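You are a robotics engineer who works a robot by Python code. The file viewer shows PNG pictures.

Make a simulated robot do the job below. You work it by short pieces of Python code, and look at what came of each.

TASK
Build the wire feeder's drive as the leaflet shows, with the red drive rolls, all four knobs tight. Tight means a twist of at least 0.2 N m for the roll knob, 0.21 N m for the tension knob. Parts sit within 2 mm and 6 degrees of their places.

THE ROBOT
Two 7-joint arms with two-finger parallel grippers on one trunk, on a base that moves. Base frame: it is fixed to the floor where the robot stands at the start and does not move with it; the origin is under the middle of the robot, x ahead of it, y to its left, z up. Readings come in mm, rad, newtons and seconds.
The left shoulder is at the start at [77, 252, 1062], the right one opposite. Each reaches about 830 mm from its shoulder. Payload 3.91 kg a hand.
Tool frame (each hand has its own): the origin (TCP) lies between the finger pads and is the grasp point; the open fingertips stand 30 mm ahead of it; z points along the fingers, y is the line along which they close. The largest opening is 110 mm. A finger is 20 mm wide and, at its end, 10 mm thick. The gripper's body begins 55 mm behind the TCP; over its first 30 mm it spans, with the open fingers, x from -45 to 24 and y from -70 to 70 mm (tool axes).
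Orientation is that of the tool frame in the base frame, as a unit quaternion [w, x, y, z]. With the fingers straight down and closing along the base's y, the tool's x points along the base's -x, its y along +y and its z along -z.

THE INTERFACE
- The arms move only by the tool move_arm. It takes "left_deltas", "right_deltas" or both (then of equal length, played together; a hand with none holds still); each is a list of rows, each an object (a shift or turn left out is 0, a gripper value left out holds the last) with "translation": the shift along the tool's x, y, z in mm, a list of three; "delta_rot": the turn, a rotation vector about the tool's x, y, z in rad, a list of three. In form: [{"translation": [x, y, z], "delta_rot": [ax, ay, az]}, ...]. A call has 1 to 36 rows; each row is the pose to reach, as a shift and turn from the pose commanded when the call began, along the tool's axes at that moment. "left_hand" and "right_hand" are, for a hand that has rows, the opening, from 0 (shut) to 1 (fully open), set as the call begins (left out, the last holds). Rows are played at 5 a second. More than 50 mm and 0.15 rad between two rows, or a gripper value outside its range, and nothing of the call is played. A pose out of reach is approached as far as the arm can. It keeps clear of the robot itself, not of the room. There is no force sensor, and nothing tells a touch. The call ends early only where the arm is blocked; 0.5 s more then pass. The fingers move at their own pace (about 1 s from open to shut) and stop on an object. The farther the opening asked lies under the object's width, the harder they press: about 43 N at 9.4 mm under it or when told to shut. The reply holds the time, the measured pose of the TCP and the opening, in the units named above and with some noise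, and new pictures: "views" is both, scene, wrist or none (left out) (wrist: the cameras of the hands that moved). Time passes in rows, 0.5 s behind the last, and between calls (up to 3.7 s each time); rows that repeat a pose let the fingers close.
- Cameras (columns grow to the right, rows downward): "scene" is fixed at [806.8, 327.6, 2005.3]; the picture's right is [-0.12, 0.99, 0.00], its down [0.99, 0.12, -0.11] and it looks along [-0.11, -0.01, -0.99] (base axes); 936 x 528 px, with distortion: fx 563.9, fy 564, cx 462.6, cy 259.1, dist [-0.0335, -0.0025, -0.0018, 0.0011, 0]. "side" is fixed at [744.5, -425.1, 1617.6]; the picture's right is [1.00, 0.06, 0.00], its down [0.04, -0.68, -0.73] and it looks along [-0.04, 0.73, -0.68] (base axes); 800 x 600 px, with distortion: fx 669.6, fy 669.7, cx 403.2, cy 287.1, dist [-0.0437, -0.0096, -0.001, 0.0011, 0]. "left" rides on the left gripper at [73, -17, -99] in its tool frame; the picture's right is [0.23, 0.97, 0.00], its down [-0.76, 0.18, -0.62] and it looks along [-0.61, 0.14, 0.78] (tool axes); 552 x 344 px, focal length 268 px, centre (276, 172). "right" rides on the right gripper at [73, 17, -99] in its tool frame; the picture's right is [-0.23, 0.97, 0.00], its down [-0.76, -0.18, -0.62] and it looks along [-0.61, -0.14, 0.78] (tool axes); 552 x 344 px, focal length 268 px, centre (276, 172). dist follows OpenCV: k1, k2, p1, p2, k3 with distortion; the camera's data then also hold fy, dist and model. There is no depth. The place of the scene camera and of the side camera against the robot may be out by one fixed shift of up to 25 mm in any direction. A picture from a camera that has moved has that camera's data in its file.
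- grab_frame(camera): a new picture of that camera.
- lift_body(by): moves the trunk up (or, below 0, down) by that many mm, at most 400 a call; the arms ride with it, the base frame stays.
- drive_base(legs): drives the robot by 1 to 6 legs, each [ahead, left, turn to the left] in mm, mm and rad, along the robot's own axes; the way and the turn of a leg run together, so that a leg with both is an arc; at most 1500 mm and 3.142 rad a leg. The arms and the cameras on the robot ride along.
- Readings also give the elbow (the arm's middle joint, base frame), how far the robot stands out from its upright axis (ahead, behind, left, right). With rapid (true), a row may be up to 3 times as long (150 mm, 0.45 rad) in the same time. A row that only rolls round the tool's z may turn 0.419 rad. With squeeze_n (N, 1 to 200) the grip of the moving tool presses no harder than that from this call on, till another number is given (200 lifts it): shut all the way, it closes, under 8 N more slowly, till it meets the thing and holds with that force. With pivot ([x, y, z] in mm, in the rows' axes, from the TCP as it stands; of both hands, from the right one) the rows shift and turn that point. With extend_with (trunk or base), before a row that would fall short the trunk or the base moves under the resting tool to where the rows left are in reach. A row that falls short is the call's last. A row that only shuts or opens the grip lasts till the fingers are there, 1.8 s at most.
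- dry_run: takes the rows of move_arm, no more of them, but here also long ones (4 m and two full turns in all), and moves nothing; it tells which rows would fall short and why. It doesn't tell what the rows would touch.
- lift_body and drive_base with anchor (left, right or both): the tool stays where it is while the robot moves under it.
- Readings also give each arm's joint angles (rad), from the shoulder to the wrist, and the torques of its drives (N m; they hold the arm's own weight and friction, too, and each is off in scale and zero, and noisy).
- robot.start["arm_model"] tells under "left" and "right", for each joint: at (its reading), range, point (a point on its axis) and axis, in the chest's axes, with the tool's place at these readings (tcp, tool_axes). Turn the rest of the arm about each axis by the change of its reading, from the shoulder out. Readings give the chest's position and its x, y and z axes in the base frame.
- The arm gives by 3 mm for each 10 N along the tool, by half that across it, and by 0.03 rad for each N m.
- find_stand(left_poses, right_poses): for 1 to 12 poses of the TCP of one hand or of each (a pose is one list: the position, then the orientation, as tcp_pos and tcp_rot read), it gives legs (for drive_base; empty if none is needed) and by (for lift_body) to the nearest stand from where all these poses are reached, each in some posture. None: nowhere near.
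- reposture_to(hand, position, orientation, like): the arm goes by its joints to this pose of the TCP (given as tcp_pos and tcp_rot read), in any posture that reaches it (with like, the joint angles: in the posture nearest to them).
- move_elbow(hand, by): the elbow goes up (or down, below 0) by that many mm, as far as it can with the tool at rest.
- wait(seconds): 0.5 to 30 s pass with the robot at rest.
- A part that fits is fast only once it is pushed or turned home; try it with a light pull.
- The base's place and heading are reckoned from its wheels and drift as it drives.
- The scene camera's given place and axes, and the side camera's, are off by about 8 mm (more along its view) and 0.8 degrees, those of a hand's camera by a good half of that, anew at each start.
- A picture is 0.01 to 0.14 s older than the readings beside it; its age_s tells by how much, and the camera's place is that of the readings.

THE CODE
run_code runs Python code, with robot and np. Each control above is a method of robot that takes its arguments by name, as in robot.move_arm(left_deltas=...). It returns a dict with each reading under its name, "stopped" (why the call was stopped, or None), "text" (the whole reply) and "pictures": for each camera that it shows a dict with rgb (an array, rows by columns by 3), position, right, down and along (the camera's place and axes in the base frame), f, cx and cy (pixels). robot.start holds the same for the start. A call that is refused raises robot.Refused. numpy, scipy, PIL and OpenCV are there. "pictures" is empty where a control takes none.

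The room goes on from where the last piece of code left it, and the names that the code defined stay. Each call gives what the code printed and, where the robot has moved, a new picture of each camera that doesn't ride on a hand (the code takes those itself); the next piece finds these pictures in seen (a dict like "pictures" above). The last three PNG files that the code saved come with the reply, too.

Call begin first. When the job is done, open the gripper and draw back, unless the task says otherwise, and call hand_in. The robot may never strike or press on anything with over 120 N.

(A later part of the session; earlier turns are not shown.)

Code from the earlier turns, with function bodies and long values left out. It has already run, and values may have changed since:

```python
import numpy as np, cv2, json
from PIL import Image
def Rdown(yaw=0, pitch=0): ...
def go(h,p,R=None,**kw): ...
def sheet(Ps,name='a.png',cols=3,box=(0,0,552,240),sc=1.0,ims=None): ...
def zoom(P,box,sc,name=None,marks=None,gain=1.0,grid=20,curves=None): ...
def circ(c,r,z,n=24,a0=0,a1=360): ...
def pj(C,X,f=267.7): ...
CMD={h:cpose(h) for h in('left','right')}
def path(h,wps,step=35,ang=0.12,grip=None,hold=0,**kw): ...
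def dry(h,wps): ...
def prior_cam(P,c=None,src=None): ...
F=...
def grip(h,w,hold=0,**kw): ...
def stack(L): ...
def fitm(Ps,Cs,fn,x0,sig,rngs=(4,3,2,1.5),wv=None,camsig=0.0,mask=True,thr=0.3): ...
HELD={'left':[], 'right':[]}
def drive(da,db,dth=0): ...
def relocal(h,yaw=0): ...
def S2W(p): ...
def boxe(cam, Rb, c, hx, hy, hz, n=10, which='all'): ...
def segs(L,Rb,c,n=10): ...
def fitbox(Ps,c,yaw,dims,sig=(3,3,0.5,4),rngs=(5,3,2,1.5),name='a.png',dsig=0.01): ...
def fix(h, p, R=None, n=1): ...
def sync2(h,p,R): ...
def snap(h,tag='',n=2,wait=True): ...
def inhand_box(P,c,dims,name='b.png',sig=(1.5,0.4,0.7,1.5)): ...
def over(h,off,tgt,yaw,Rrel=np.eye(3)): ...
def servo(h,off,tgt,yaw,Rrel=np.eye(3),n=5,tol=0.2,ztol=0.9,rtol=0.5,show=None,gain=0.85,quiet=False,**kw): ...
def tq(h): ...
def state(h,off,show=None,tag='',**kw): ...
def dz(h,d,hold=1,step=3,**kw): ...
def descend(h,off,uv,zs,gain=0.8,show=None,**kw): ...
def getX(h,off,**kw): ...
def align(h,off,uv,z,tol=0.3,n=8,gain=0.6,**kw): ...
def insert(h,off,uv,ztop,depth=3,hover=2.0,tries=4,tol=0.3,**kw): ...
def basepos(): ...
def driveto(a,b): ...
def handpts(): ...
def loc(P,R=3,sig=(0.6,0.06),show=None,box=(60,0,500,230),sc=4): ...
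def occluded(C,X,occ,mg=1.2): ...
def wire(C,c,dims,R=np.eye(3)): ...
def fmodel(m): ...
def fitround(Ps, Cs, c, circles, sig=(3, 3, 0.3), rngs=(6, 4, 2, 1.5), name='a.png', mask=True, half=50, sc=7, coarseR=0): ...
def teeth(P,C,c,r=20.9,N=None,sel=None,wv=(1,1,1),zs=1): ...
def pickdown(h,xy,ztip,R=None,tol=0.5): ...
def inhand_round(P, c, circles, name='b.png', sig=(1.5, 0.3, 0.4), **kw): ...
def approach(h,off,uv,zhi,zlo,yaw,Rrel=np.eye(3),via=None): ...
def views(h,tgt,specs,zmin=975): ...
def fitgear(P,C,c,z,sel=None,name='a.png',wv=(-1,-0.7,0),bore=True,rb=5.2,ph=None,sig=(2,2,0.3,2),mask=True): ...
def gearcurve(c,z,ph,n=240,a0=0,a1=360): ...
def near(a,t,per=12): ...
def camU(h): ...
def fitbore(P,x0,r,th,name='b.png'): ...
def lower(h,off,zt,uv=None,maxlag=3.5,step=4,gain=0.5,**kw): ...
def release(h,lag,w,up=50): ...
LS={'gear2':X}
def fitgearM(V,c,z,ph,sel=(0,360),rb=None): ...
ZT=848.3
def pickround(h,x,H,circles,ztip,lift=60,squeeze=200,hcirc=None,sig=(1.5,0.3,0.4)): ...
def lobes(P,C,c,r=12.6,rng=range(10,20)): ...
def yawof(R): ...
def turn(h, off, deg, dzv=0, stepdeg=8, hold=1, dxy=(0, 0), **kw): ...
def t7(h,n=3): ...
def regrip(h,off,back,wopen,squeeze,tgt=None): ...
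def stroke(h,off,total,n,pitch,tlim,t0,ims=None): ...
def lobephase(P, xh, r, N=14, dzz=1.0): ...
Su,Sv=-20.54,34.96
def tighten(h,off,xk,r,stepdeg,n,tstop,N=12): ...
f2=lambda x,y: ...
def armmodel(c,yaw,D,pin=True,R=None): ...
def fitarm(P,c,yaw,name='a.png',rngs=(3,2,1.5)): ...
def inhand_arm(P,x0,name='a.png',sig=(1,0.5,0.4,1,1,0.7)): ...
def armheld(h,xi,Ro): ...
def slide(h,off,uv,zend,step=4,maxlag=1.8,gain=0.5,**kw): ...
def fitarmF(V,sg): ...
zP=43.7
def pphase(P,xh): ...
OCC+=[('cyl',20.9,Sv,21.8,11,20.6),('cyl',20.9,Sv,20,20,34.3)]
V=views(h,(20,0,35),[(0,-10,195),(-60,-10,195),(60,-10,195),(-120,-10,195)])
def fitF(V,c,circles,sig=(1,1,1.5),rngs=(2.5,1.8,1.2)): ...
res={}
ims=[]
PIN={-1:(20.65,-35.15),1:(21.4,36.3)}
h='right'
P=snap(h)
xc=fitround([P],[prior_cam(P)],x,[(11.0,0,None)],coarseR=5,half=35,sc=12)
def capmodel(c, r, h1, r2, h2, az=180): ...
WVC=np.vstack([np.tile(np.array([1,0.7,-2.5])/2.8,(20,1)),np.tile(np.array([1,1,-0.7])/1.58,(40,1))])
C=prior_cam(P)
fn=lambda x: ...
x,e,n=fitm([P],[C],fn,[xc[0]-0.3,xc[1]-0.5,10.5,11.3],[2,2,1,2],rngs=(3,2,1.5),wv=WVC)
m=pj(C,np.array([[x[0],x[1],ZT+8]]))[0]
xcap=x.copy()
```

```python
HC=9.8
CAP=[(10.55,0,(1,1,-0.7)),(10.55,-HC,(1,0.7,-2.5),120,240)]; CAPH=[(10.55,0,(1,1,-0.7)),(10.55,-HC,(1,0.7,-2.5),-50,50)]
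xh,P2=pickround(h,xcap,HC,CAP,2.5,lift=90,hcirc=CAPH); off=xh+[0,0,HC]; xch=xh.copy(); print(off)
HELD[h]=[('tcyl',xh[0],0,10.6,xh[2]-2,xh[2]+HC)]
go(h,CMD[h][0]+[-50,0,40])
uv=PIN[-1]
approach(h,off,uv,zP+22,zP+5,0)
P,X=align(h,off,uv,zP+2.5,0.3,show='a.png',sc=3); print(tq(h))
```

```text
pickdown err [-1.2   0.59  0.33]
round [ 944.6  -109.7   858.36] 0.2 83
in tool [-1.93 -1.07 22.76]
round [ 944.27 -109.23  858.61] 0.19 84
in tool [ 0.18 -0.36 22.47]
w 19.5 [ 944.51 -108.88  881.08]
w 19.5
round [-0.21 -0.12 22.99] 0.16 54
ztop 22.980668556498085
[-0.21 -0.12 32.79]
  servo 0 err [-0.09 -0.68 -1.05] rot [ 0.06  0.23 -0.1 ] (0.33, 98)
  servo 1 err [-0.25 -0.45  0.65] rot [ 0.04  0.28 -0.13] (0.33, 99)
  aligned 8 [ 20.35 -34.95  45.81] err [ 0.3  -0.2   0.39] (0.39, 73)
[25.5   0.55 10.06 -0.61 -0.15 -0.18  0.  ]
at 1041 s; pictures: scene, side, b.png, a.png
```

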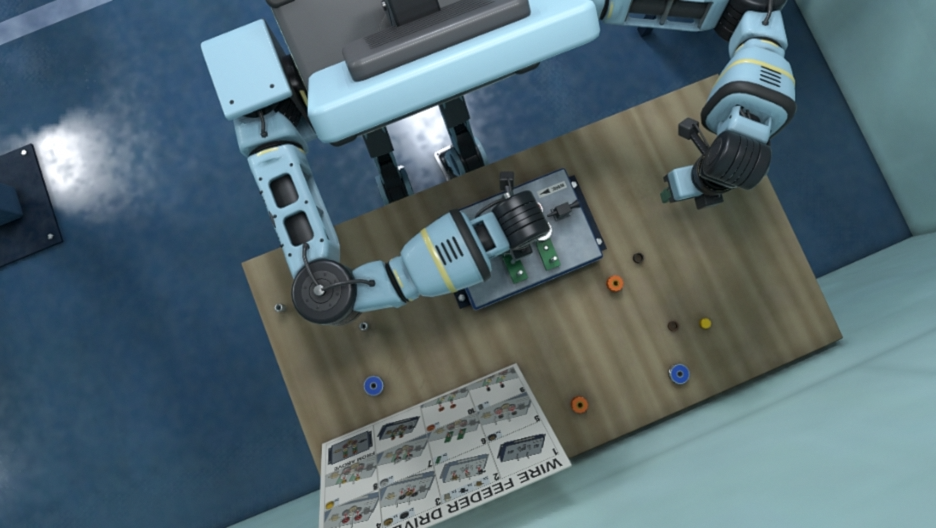

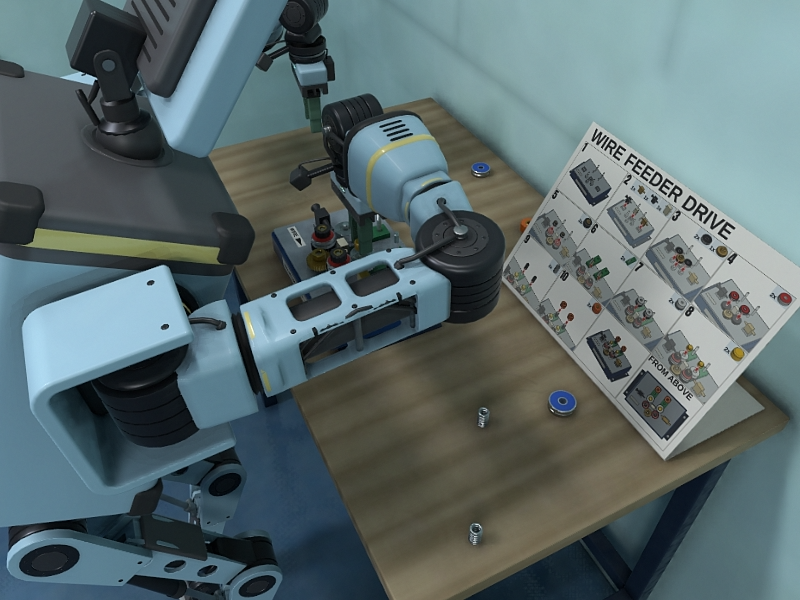

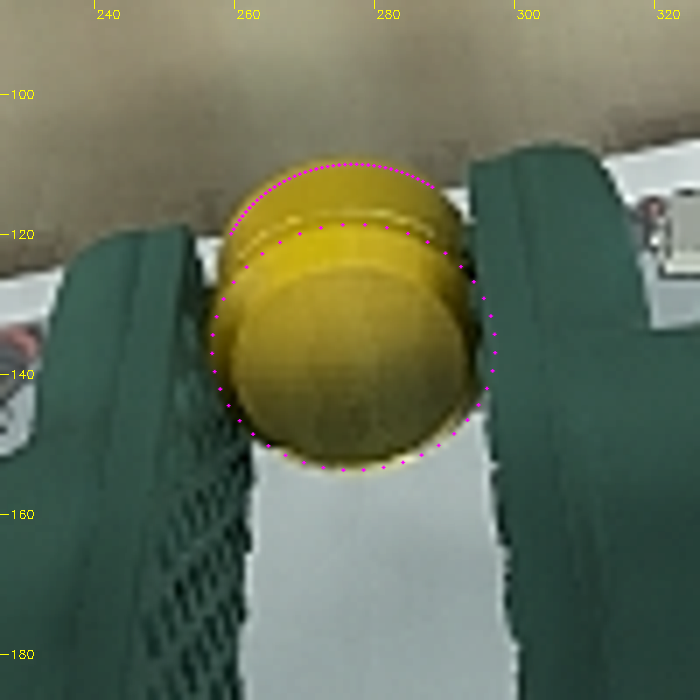

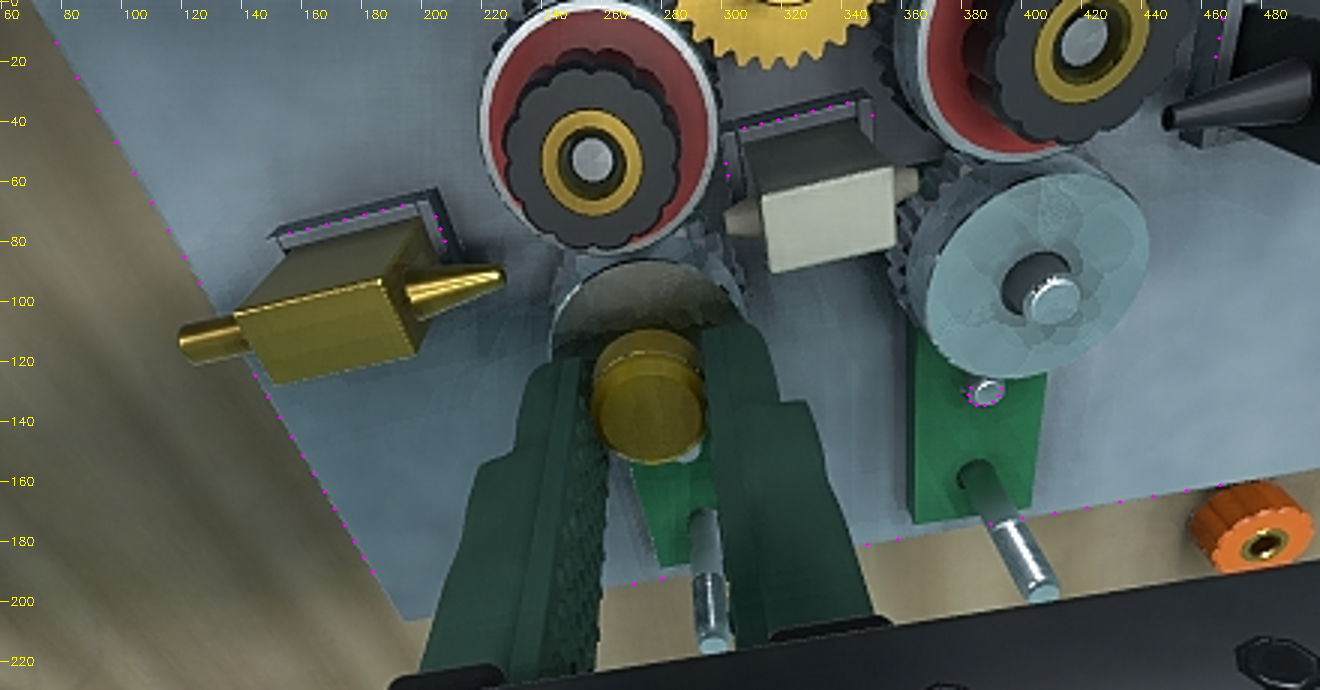

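```python
def push(h,off,n,step=2,maxlag=9,zmin=30,z0=None,uv=None):
    P,X=getX(h,off); z0=X[2] if z0 is None else z0; c=0
    for i in range(n):
        dz(h,-step); c+=step; P,X=getX(h,off); lag=X[2]-(z0-c)
        print('  z',X,'lag %.1f'%lag,'tq',tq(h),'w',P['w'],P['fit'][1:])
        if lag>maxlag or X[2]<zmin: break
    return P,X,lag
P,X,lag=push(h,off,10,2,maxlag=6)
x2=inhand_round(P,xch,CAPH,rngs=(2,1.5,1.2),name='a.png')
```

```text
z [ 20.31 -34.88  44.86] lag 1.0 tq [25.11  0.31 10.28 -0.76 -0.19 -0.2  -0.03] w 19.5 (0.37, 72)
  z [ 20.25 -34.87  42.56] lag 0.8 tq [25.46  0.49 10.06 -0.55 -0.19 -0.16  0.01] w 19.5 (0.36, 71)
  z [ 20.53 -34.93  41.77] lag 2.0 tq [23.3  -0.19  8.3  -0.57  0.07 -0.25 -0.05] w 19.5 (0.36, 72)
  z [ 20.88 -35.04  41.33] lag 3.5 tq [22.19 -0.57  7.52 -0.84  0.15 -0.33 -0.07] w 19.5 (0.31, 72)
  z [ 20.84 -34.75  36.08] lag 0.3 tq [24.58 -0.74 10.01  0.07  0.22 -0.4  -0.03] w 19.5 (0.34, 70)
  z [ 20.79 -34.84  34.27] lag 0.5 tq [24.21 -1.25  9.61 -0.01  0.35 -0.46 -0.02] w 19.5 (0.35, 68)
  z [ 21.06 -34.93  34.2 ] lag 2.4 tq [22.71 -0.97  8.46 -0.35  0.3  -0.35 -0.01] w 19.5 (0.36, 66)
  z [ 21.02 -34.91  34.21] lag 4.4 tq [20.1  -1.58  6.62 -0.02  0.52 -0.6  -0.04] w 19.5 (0.36, 66)
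  z [ 21.04 -34.77  34.23] lag 6.4 tq [18.44 -0.64  4.66 -0.5   0.19 -0.62 -0.01] w 19.5 (0.38, 67)
round [ 0.1   0.08 22.89] 0.3 40
at 1046 s; pictures: scene, side, a.png
```

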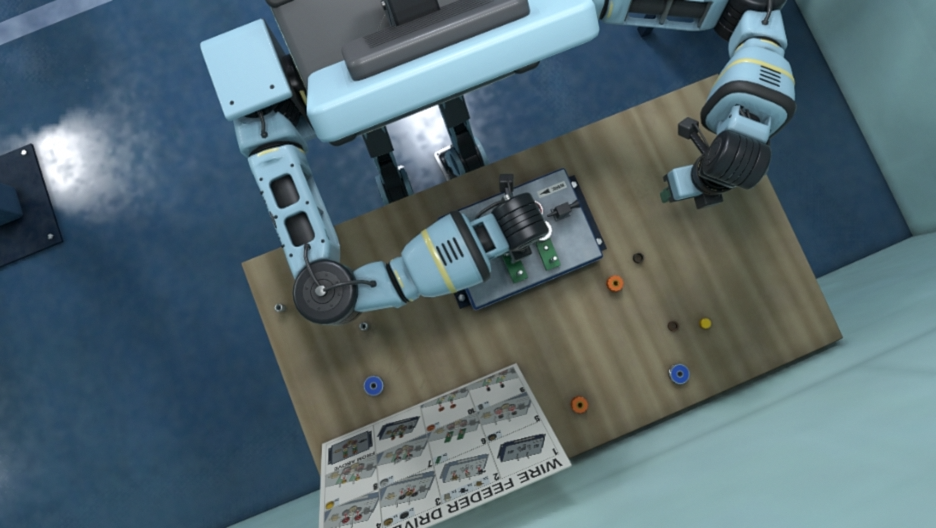

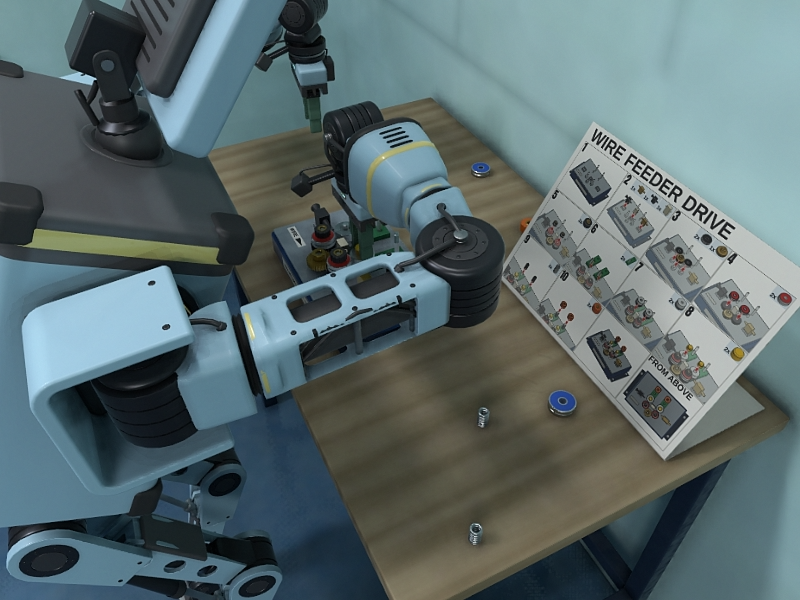

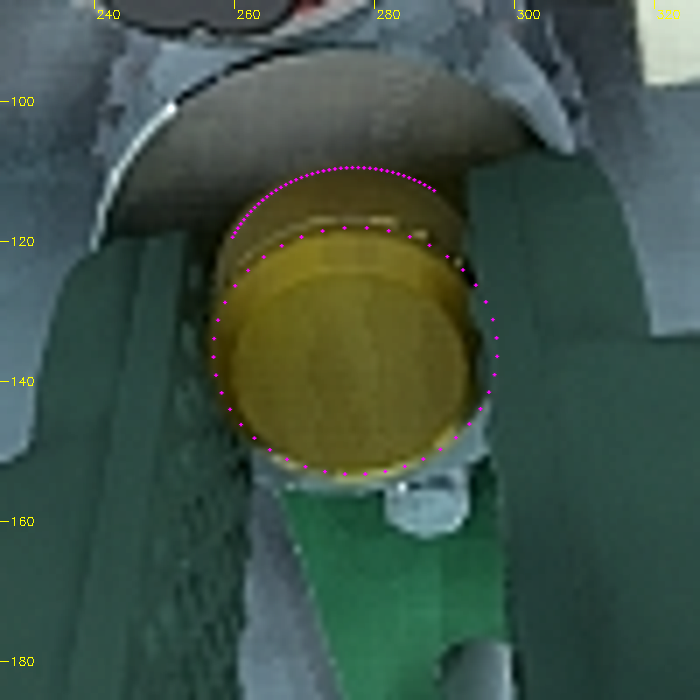

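```python
dz(h,-3.5); P,X=state(h,off,tag='press'); Pa=P
dz(h,9.7,step=3); P,X=state(h,off,tag='relaxed'); Pb=P
dz(h,2.5); P,X=state(h,off,tag='pull'); Pc=P
rl=[]
for Q in(Pa,Pb,Pc):
    rl.append(fitround([Q],[Q['C']],[*uv,34.6],[(19.55,0,None,120,240)],sig=(0.2,0.2,3),rngs=(2.5,1.8,1.2),name=None))
ims=[zoom(Q,(220,70,340,200),4,gain=2) for Q in(Pa,Pb,Pc)]; Image.fromarray(np.hstack(ims)).save('a.png')
```

```text
press at [ 21.02 -34.89  34.22] cmd [ 21.31 -35.18  26.28] ypr [ 0.14 -0.46  0.03] w 19.5 tq [14.   -0.99  1.29 -0.41  0.01 -0.85 -0.01] (0.34, 66)
relaxed at [ 21.35 -34.58  34.48] cmd [ 21.31 -35.18  35.98] ypr [ 0.08 -0.19 -0.32] w 19.5 tq [25.29 -0.97  9.92 -0.69 -0.25 -0.8  -0.05] (0.36, 68)
pull at [ 21.71 -33.83  35.21] cmd [ 21.31 -35.18  38.48] ypr [ 0.03 -0.19 -0.26] w 19.5 tq [28.05 -0.62 12.16 -0.83 -0.26 -0.51 -0.09] (0.34, 69)
round [ 20.61 -35.22  33.9 ] 0.08 41
round [ 20.7  -34.99  33.89] 0.15 40
round [ 20.7  -35.02  34.79] 0.33 39
at 1048 s; pictures: scene, side, a.png
```

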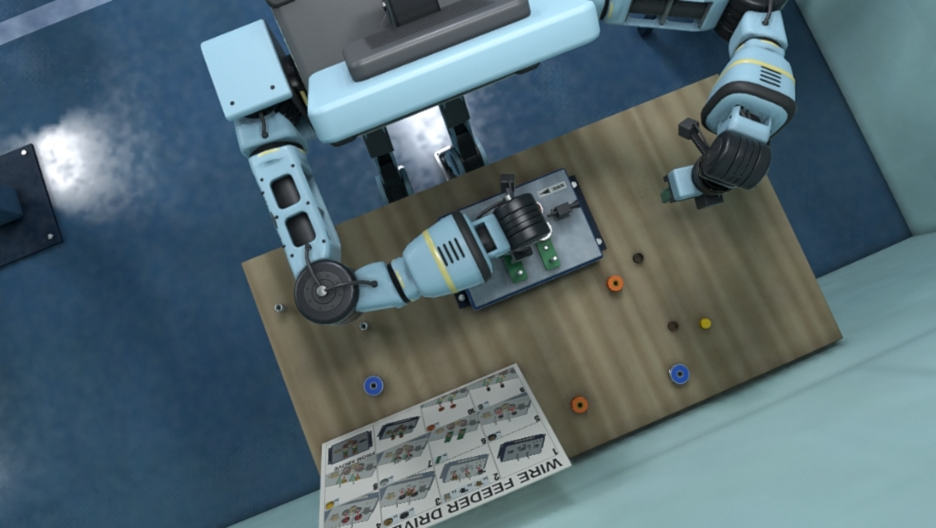

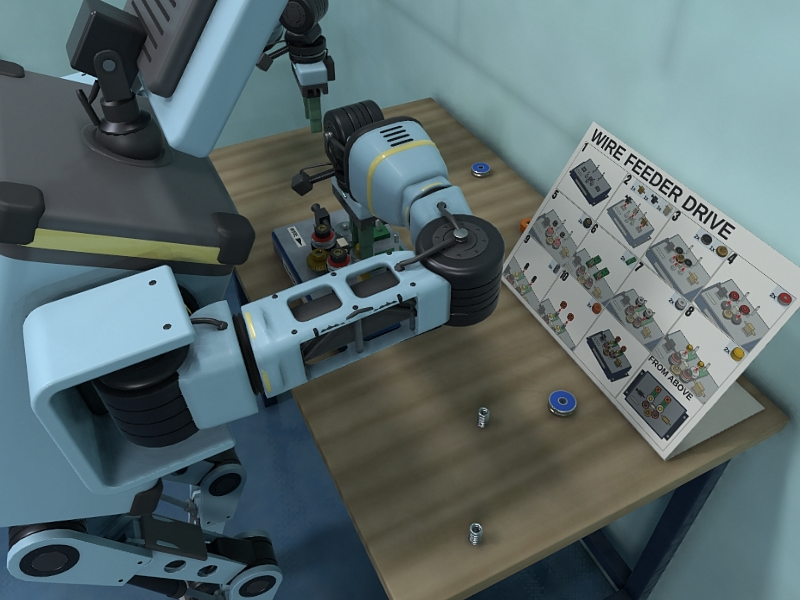

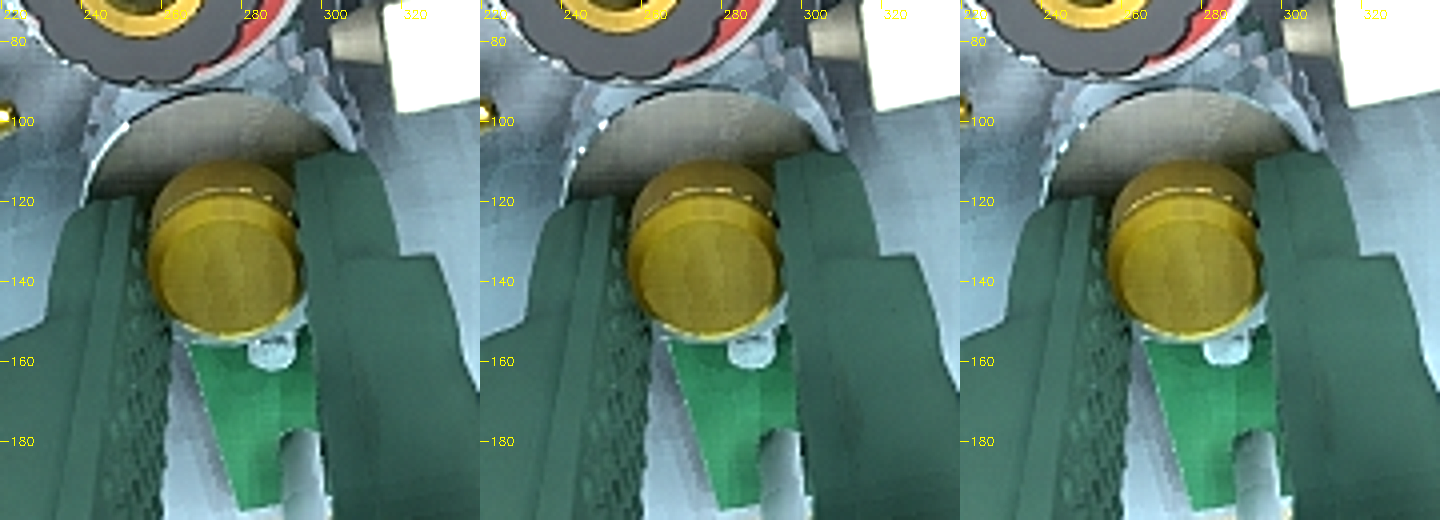

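```python
go(h,CMD[h][0]+[-0.4,-0.5,-5.5],step=2,hold=1); P,X=state(h,off,tag='down')
dz(h,2.5); P,X=state(h,off,tag='eased')
grip(h,32); P,X=state(h,off,tag='open'); HELD[h]=[]; dz(h,65,step=10,hold=0)
OCC+=[('cyl',20.7,-Sv,10.6,34,46.5)]
P=snap(h); loc(P); print(fitround([P],[P['C']],[*uv,34.6],[(19.55,0,None)],sig=(1,1,0.2),rngs=(2.5,1.8,1.2),name='a.png'))
path(h,[([690,-300,1040],Rdown(0))],step=45)
go('left',[760,330,1040],Rdown(-10))
driveto(398,-10)
h='left'; x=LS['cap2']+[0,-3.5,0]; R=Rdown(0)
wp=[([x[0],x[1],1000],R),([x[0],x[1],915],R)]
t=dry(h,wp+[([x[0],x[1],880],R)]); print(t); assert 'every' in t
grip(h,40); r=path(h,wp); fix(h,[x[0],x[1],915],R)
P=snap(h); xc=fitround([P],[prior_cam(P)],[x[0],x[1],ZT+HC],CAP,coarseR=6,half=35,sc=10,name='b.png')
```

```text
down at [ 22.29 -34.43  34.47] cmd [ 20.92 -35.69  32.98] ypr [ 0.14 -0.4   0.07] w 19.5 tq [22.43  0.13  7.71 -0.47  0.11  0.31 -0.09] (0.36, 68)
eased at [ 22.24 -34.49  34.56] cmd [ 20.92 -35.69  35.48] ypr [ 0.17 -0.3   0.05] w 19.5 tq [24.47  0.42  8.52 -0.01  0.02  0.37  0.04] (0.37, 69)
open at [ 21.71 -35.71  33.64] cmd [ 20.92 -35.69  35.48] ypr [ 0.17 -0.27  0.04] w 31.5 tq [25.79 -0.23 10.08 -0.7  -0.13 -0.08 -0.02] (0.32, 62)
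round [ 21.17 -34.71  34.59] 0.16 43
[ 21.17 -34.71  34.59]
base [397.32 -10.08] 0.503
every row is in reach
round [1059.33  359.98  857.97] 0.24 84
at 1061 s; pictures: scene, side, a.png, b.png
```

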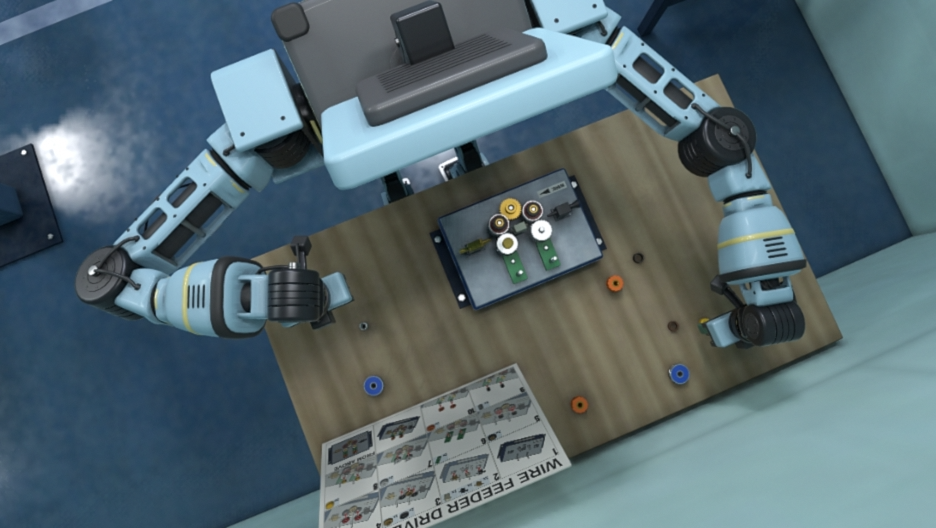

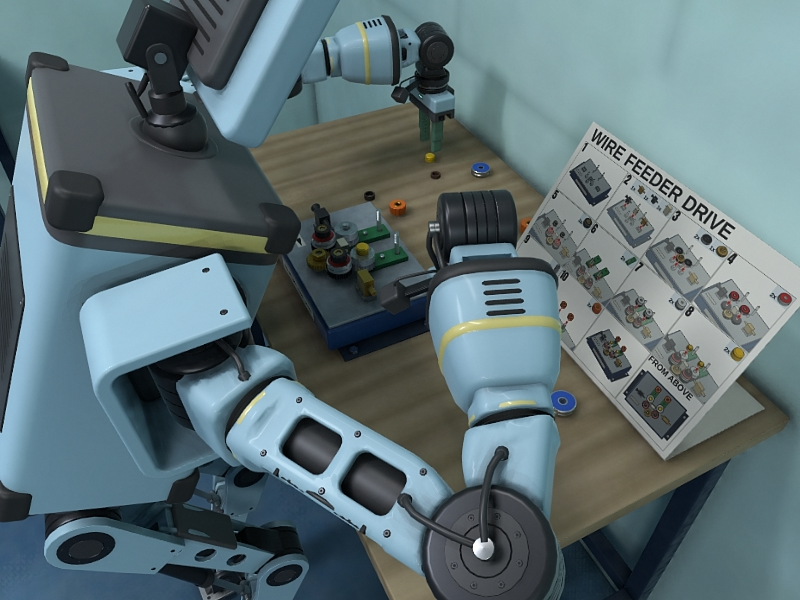

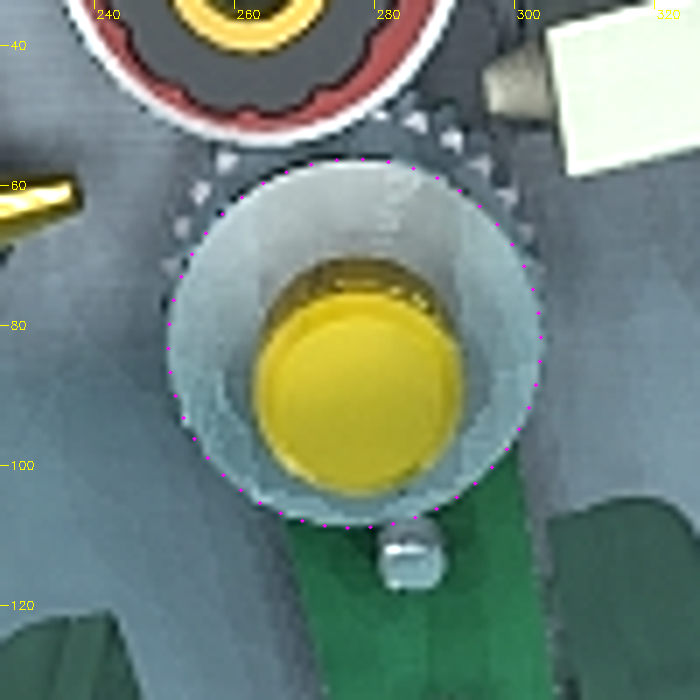

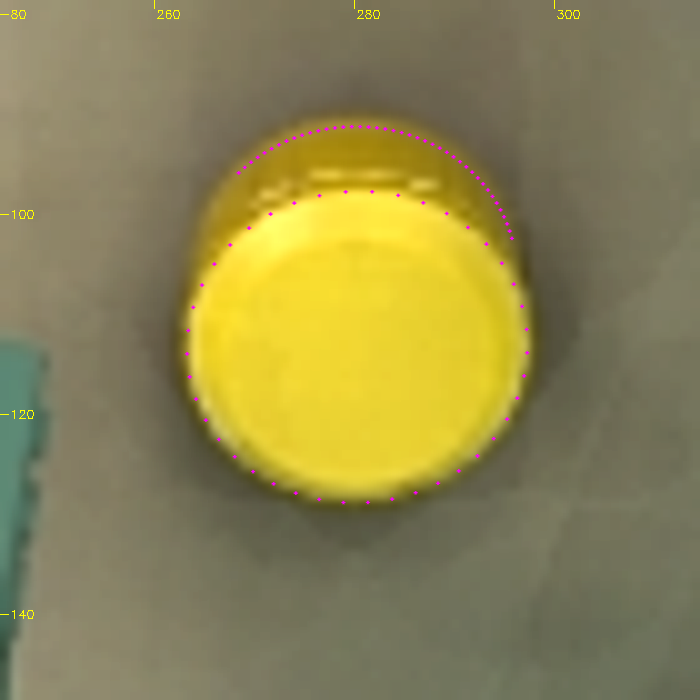

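```python
xh,P2=pickround(h,xc,HC,CAP,2.5,lift=90,hcirc=CAPH); off=xh+[0,0,HC]; xch=xh.copy(); print(off)
HELD[h]=[('tcyl',xh[0],0,10.6,xh[2]-2,xh[2]+HC)]
go(h,[900,260,1030],step=45)
driveto(310,-10); P=relocal(h,0); F[2]=902.3
r=fitround([P],[P['C']],[*PIN[1],34.8],[(19.55,0,None)],sig=(1,1,0.2),rngs=(2.5,1.8,1.2),name=None)
uv=PIN[1]
approach(h,off,uv,zP+22,zP+5,0)
P,X=align(h,off,uv,zP+2.5,0.4,show='a.png',sc=3); print(tq(h))
r=fitround([P],[P['C']],[*PIN[1],34.8],[(19.55,0,None,110,250)],sig=(1,1,0.2),rngs=(2.5,1.8,1.2),name=None)
```

```text
pickdown err [-1.3   0.82 -0.29]
round [1058.03  359.01  858.01] 0.14 80
in tool [ 0.   -1.84 22.5 ]
round [1059.35  360.26  858.02] 0.1 84
in tool [-1.11  0.06 23.01]
w 19.8 [1058.39  358.95  881.2 ]
w 19.8
round [-0.38  0.35 22.81] 0.1 54
ztop 23.015367741046884
[-0.38  0.35 32.61]
base [305.31 -10.75] 0.494
fit (array([-0.14, -1.06,  0.96, -0.08,  0.11, -0.01]), 0.33, 143)
F [735.55  74.69 903.54  -0.77] change [ 0.15 -0.27  1.24 -0.07] (array([ 0.08,  0.07,  0.04, -0.03,  0.03,  0.03]), 0.33, 144)
round [21.94 36.82 34.81] 0.18 21
  servo 0 err [ 0.06 -0.49  0.04] rot [0.03 0.23 0.1 ] (0.25, 109)
  servo 1 err [ 0.01 -0.49  1.05] rot [0.01 0.22 0.11] (0.27, 109)
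  aligned 4 [21.17 36.6  45.54] err [ 0.23 -0.3   0.66] (0.25, 109)
[15.27 -0.47  7.92  0.24 -0.03  0.01 -0.13]
round [21.51 35.9  34.8 ] 0.18 42
at 1080 s; pictures: scene, side, b.png, a.png
```

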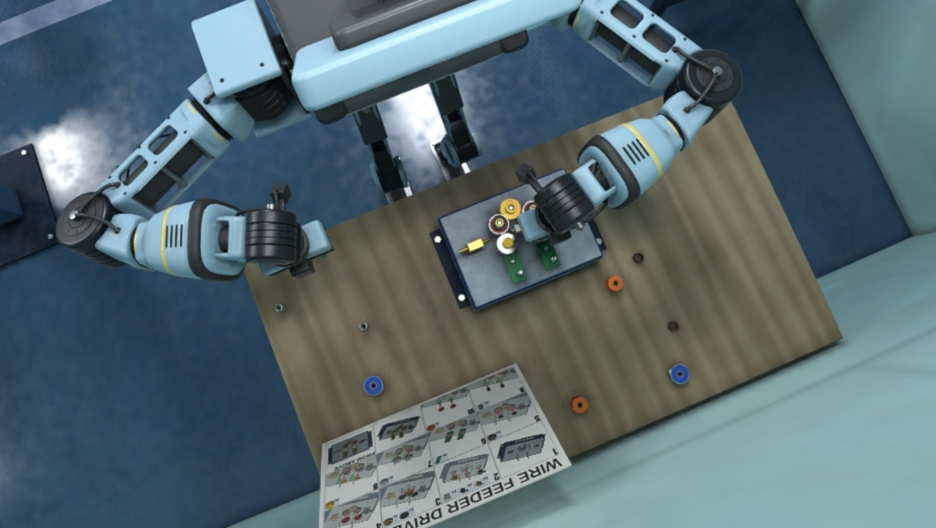

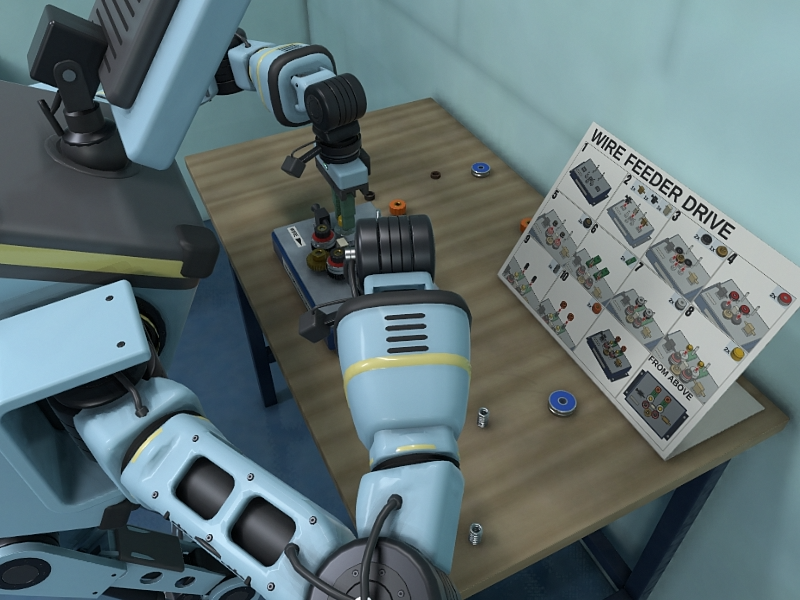

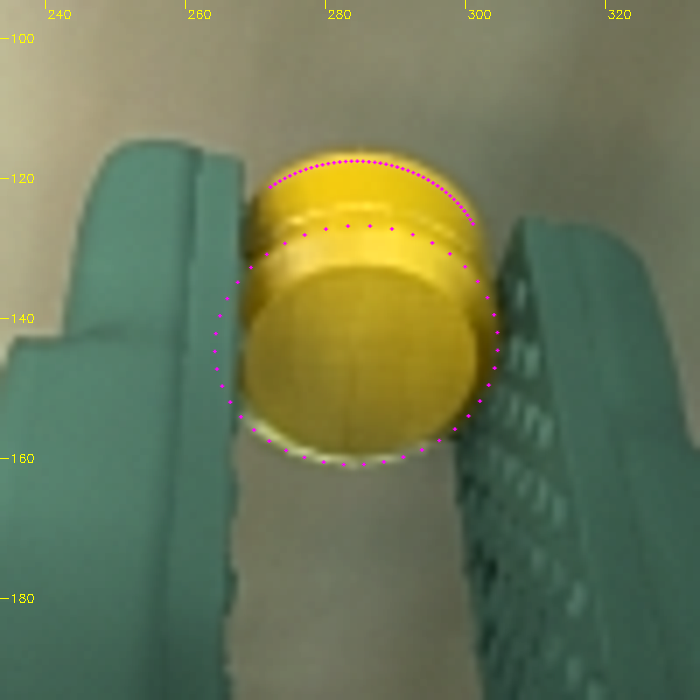

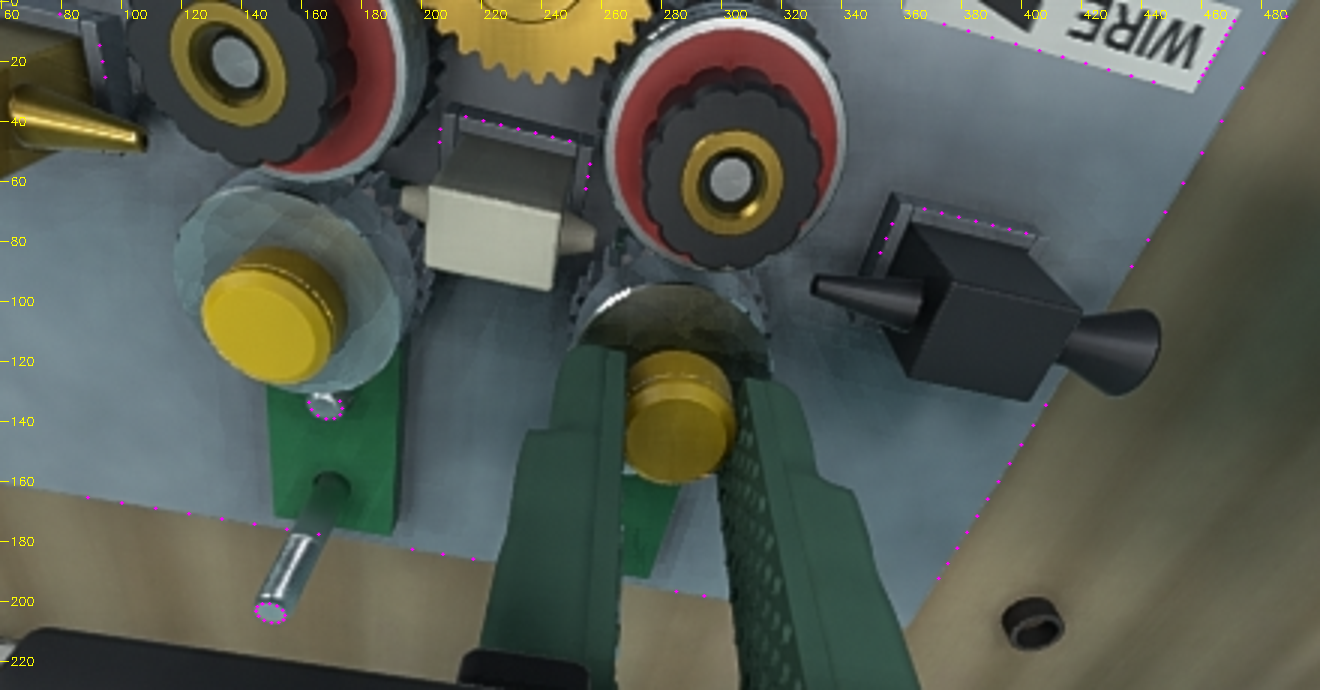

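```python
go(h,CMD[h][0]+[0.1,-0.5,0],hold=1)
P,X,lag=push(h,off,11,2,maxlag=8)
x2=inhand_round(P,xch,CAPH,rngs=(2,1.5,1.2),name='a.png')
```

```text
z [21.71 35.18 43.13] lag -0.5 tq [14.98  0.17  7.92  0.75  0.03  0.1  -0.15] w 19.8 (0.28, 107)
  z [21.89 35.63 42.24] lag 0.7 tq [14.56 -0.68  7.18  0.71  0.18  0.21 -0.06] w 19.8 (0.29, 105)
  z [21.16 36.04 38.89] lag -0.7 tq [14.98 -0.19  8.22  0.11  0.14  0.05 -0.12] w 19.8 (0.33, 96)
  z [21.25 35.97 36.79] lag -0.8 tq [15.56 -0.25  8.17  0.67  0.05  0.12 -0.1 ] w 19.8 (0.3, 93)
  z [21.31 35.92 34.75] lag -0.8 tq [15.26 -0.08  7.77  0.72  0.02  0.08 -0.03] w 19.8 (0.27, 90)
  z [21.26 36.14 35.21] lag 1.6 tq [13.27 -0.31  6.66  1.33  0.19  0.05 -0.14] w 19.8 (0.28, 90)
  z [21.28 36.19 35.16] lag 3.6 tq [11.62 -0.9   4.96  0.57  0.47 -0.1  -0.1 ] w 19.8 (0.27, 89)
  z [21.29 36.05 35.2 ] lag 5.6 tq [10.64 -1.58  4.17  0.82  0.23  0.52 -0.07] w 19.8 (0.26, 89)
  z [21.31 36.09 35.15] lag 7.6 tq [ 9.66 -1.53  2.62  0.29  0.    0.42 -0.09] w 19.8 (0.29, 90)
  z [21.31 36.11 35.13] lag 9.5 tq [ 7.86 -0.79  1.61  0.06 -0.03  0.5  -0.1 ] w 19.8 (0.29, 91)
round [-0.54  0.37 22.87] 0.13 34
at 1086 s; pictures: scene, side, a.png
```

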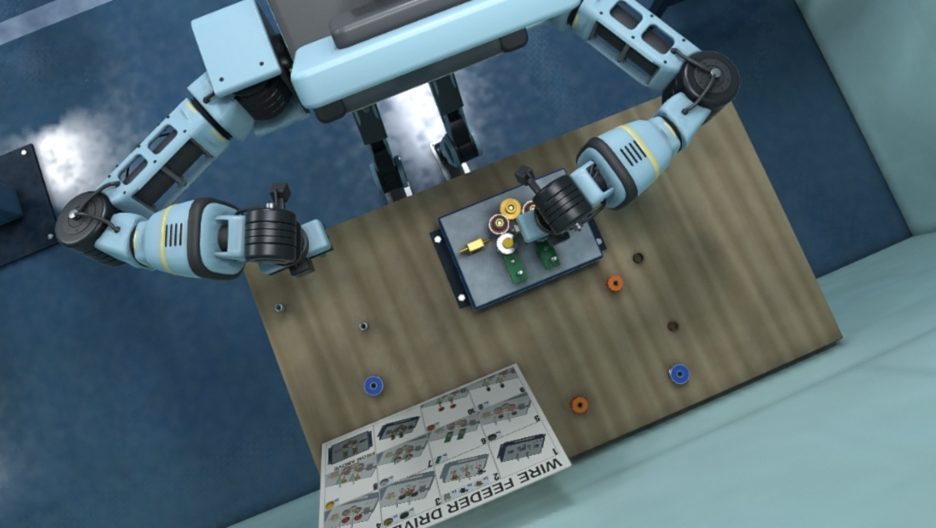

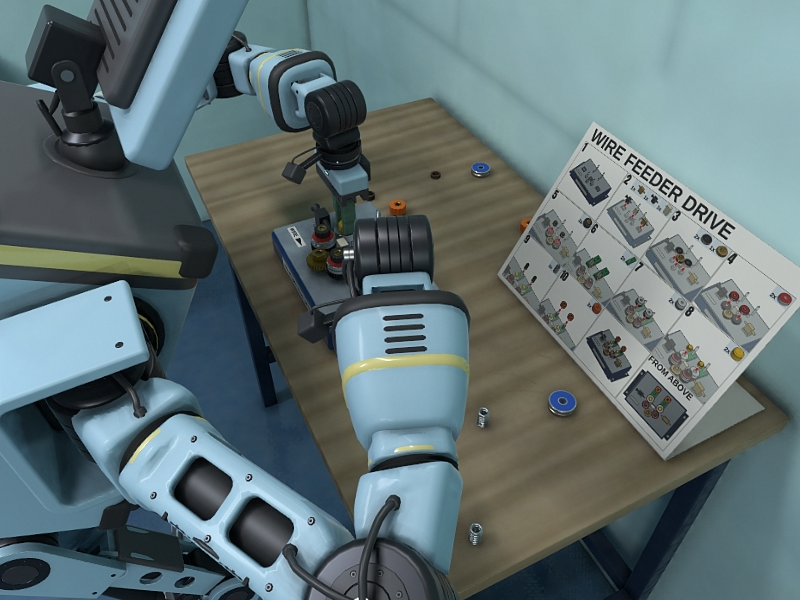

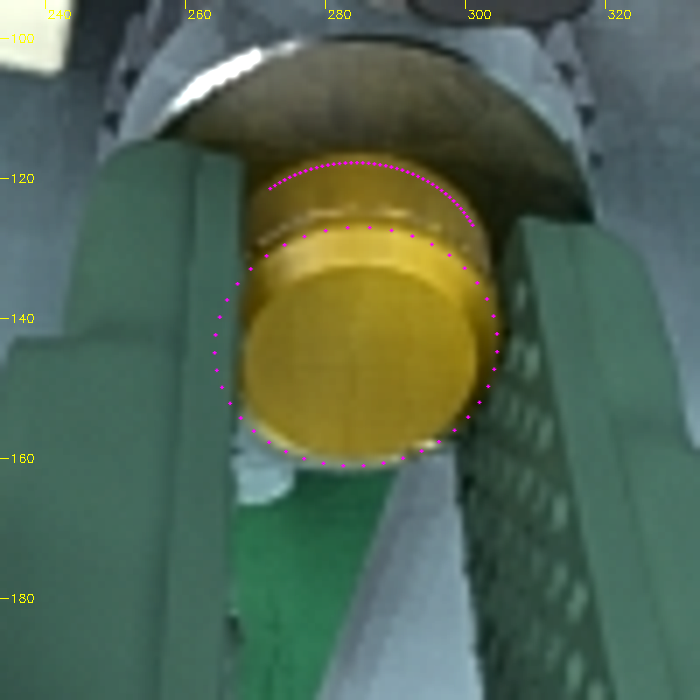

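```python
Pa=P
dz(h,9.7,step=3); P,X=state(h,off,tag='relaxed'); Pb=P
dz(h,2.5); P,X=state(h,off,tag='pull'); Pc=P
for Q in(Pa,Pb,Pc):
    fitround([Q],[Q['C']],[*uv,34.6],[(19.55,0,None,120,240)],sig=(0.2,0.2,3),rngs=(2.5,1.8,1.2),name=None)
ims=[zoom(Q,(225,70,345,200),4,gain=2) for Q in(Pa,Pb,Pc)]; Image.fromarray(np.hstack(ims)).save('a.png')
```

```text
relaxed at [21.33 36.26 35.21] cmd [22.91 35.69 34.9 ] ypr [-0.12 -0.22  0.02] w 19.8 tq [15.28 -0.27  8.13  0.32 -0.09 -0.11 -0.08] (0.27, 89)
pull at [21.4  36.44 36.52] cmd [22.91 35.69 37.4 ] ypr [-0.14 -0.17  0.04] w 19.8 tq [17.09 -0.11  9.32  0.56  0.1  -0.07 -0.12] (0.26, 92)
round [21.44 36.31 34.13] 0.21 43
round [21.4  36.39 34.26] 0.18 41
round [21.4  36.43 35.75] 0.19 43
at 1088 s; pictures: scene, side, a.png
```

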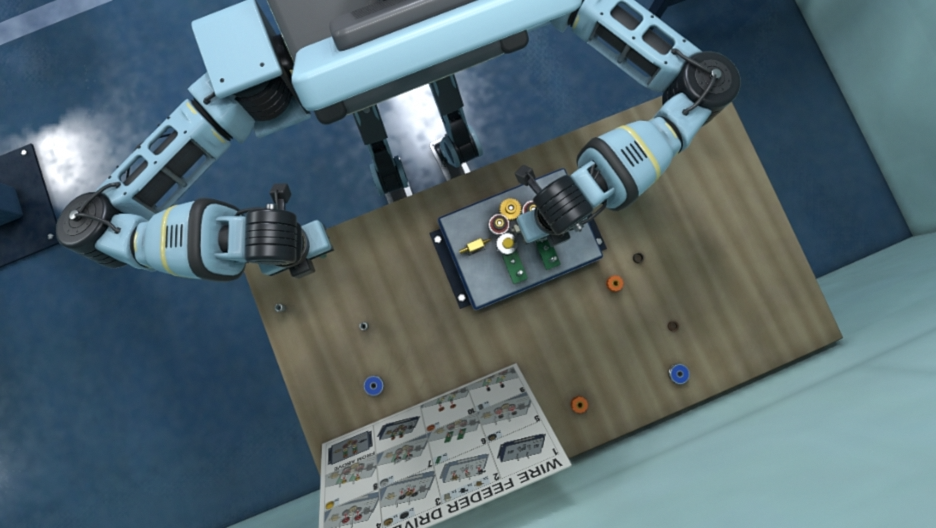

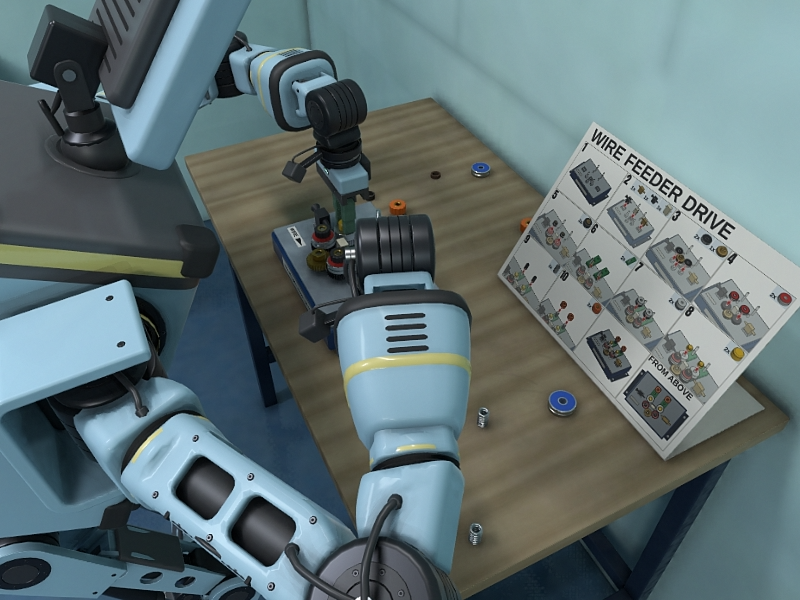

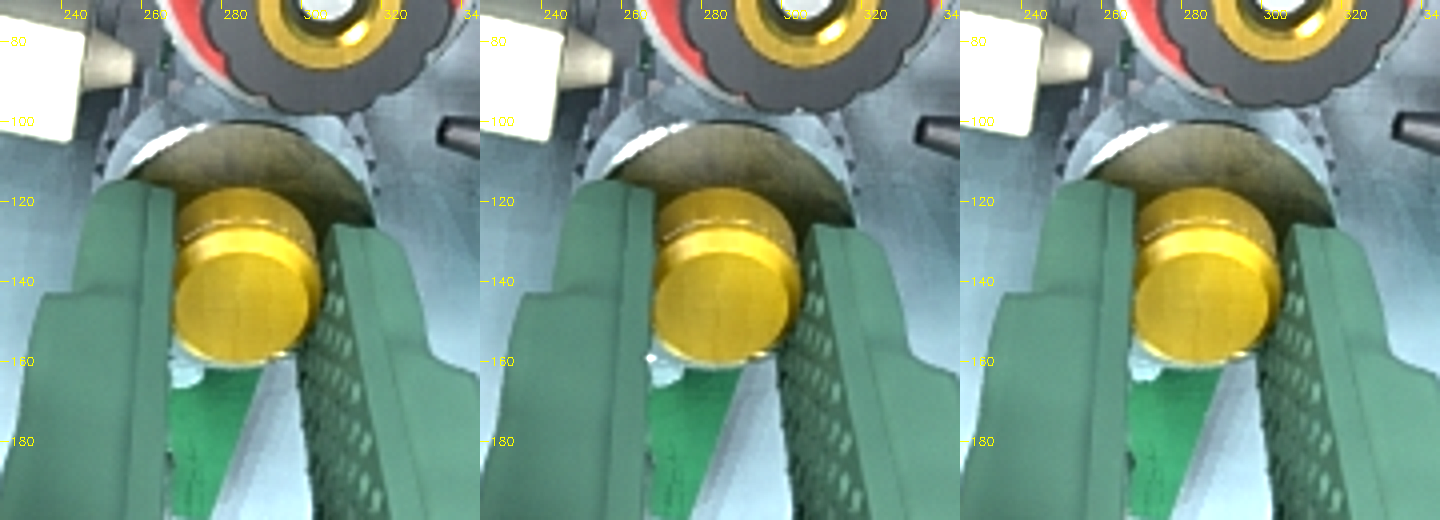

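```python
go(h,CMD[h][0]+[-0.6,-1.2,-2.0],step=2,hold=1); P,X=state(h,off,tag='shift')
for i in range(3):
    e=np.array([20.8,Sv])-X[:2]
    if abs(e[1])<0.35: break
    go(h,CMD[h][0]+[0,np.clip(e[1],-0.7,0.7),0],hold=1); P,X=state(h,off,tag='shift')
dz(h,-2.5); P,X=state(h,off,tag='down'); dz(h,1.5)
grip(h,32); P,X=state(h,off,tag='open'); HELD[h]=[]; dz(h,65,step=10,hold=0)
OCC+=[('cyl',20.7,Sv,10.6,34,46.5)]
V=views(h,(20,0,35),[(0,-10,200),(-60,-10,200),(60,-10,200),(-120,-10,200)])
sheet(V,'a.png',cols=2,box=(76,0,476,240),sc=2); print([P['id'] for P in V],[P['fit'][1:] for P in V])
for s in(-1,1):
    print('side',s); fitF(V,[20.8,s*Sv,34.5],[(19.6,0,None)]); fitF(V,[20.8,s*Sv,44.5],[(10.55,0,(1,1,-0.7))])
```

```text
shift at [21.31 35.72 35.2 ] cmd [22.33 34.48 35.4 ] ypr [-0.04 -0.27  0.05] w 19.8 tq [16.2  -1.44  8.7   0.58  0.23  0.19 -0.1 ] (0.27, 89)
shift at [21.3  35.44 35.21] cmd [22.34 33.78 35.4 ] ypr [-0.04 -0.34  0.03] w 19.8 tq [14.34 -2.    7.89  0.81  0.52  0.34 -0.06] (0.29, 92)
shift at [21.29 35.39 35.22] cmd [22.34 33.31 35.4 ] ypr [-0.03 -0.34  0.05] w 19.8 tq [14.98 -1.42  7.76  1.51  0.63  0.21 -0.08] (0.31, 92)
shift at [21.29 34.8  35.25] cmd [22.35 32.87 35.4 ] ypr [-0.07 -0.26  0.09] w 19.8 tq [16.11 -0.85  8.91  0.66  0.21  0.15 -0.16] (0.3, 92)
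down at [21.31 34.6  35.16] cmd [22.35 32.87 32.9 ] ypr [-0.04 -0.36  0.11] w 19.8 tq [13.2  -2.55  6.74  0.75  0.24  0.53 -0.09] (0.32, 93)
open at [20.62 32.69 35.3 ] cmd [22.35 32.87 34.4 ] ypr [-0.09 -0.12 -0.14] w 31.7 tq [16.18 -0.29  7.81  0.67 -0.03 -0.09 -0.12] (0.32, 94)
[678, 679, 680, 681] [(0.24, 119), (0.39, 96), (0.28, 110), (0.43, 96)]
side -1
round [ 20.78 -34.69  34.65] 0.21 150
round [ 20.69 -34.81  45.6 ] 0.27 79
side 1
round [20.84 34.5  34.29] 0.26 149
round [19.94 34.47 46.56] 0.15 162
at 1108 s; pictures: scene, side, a.png
```

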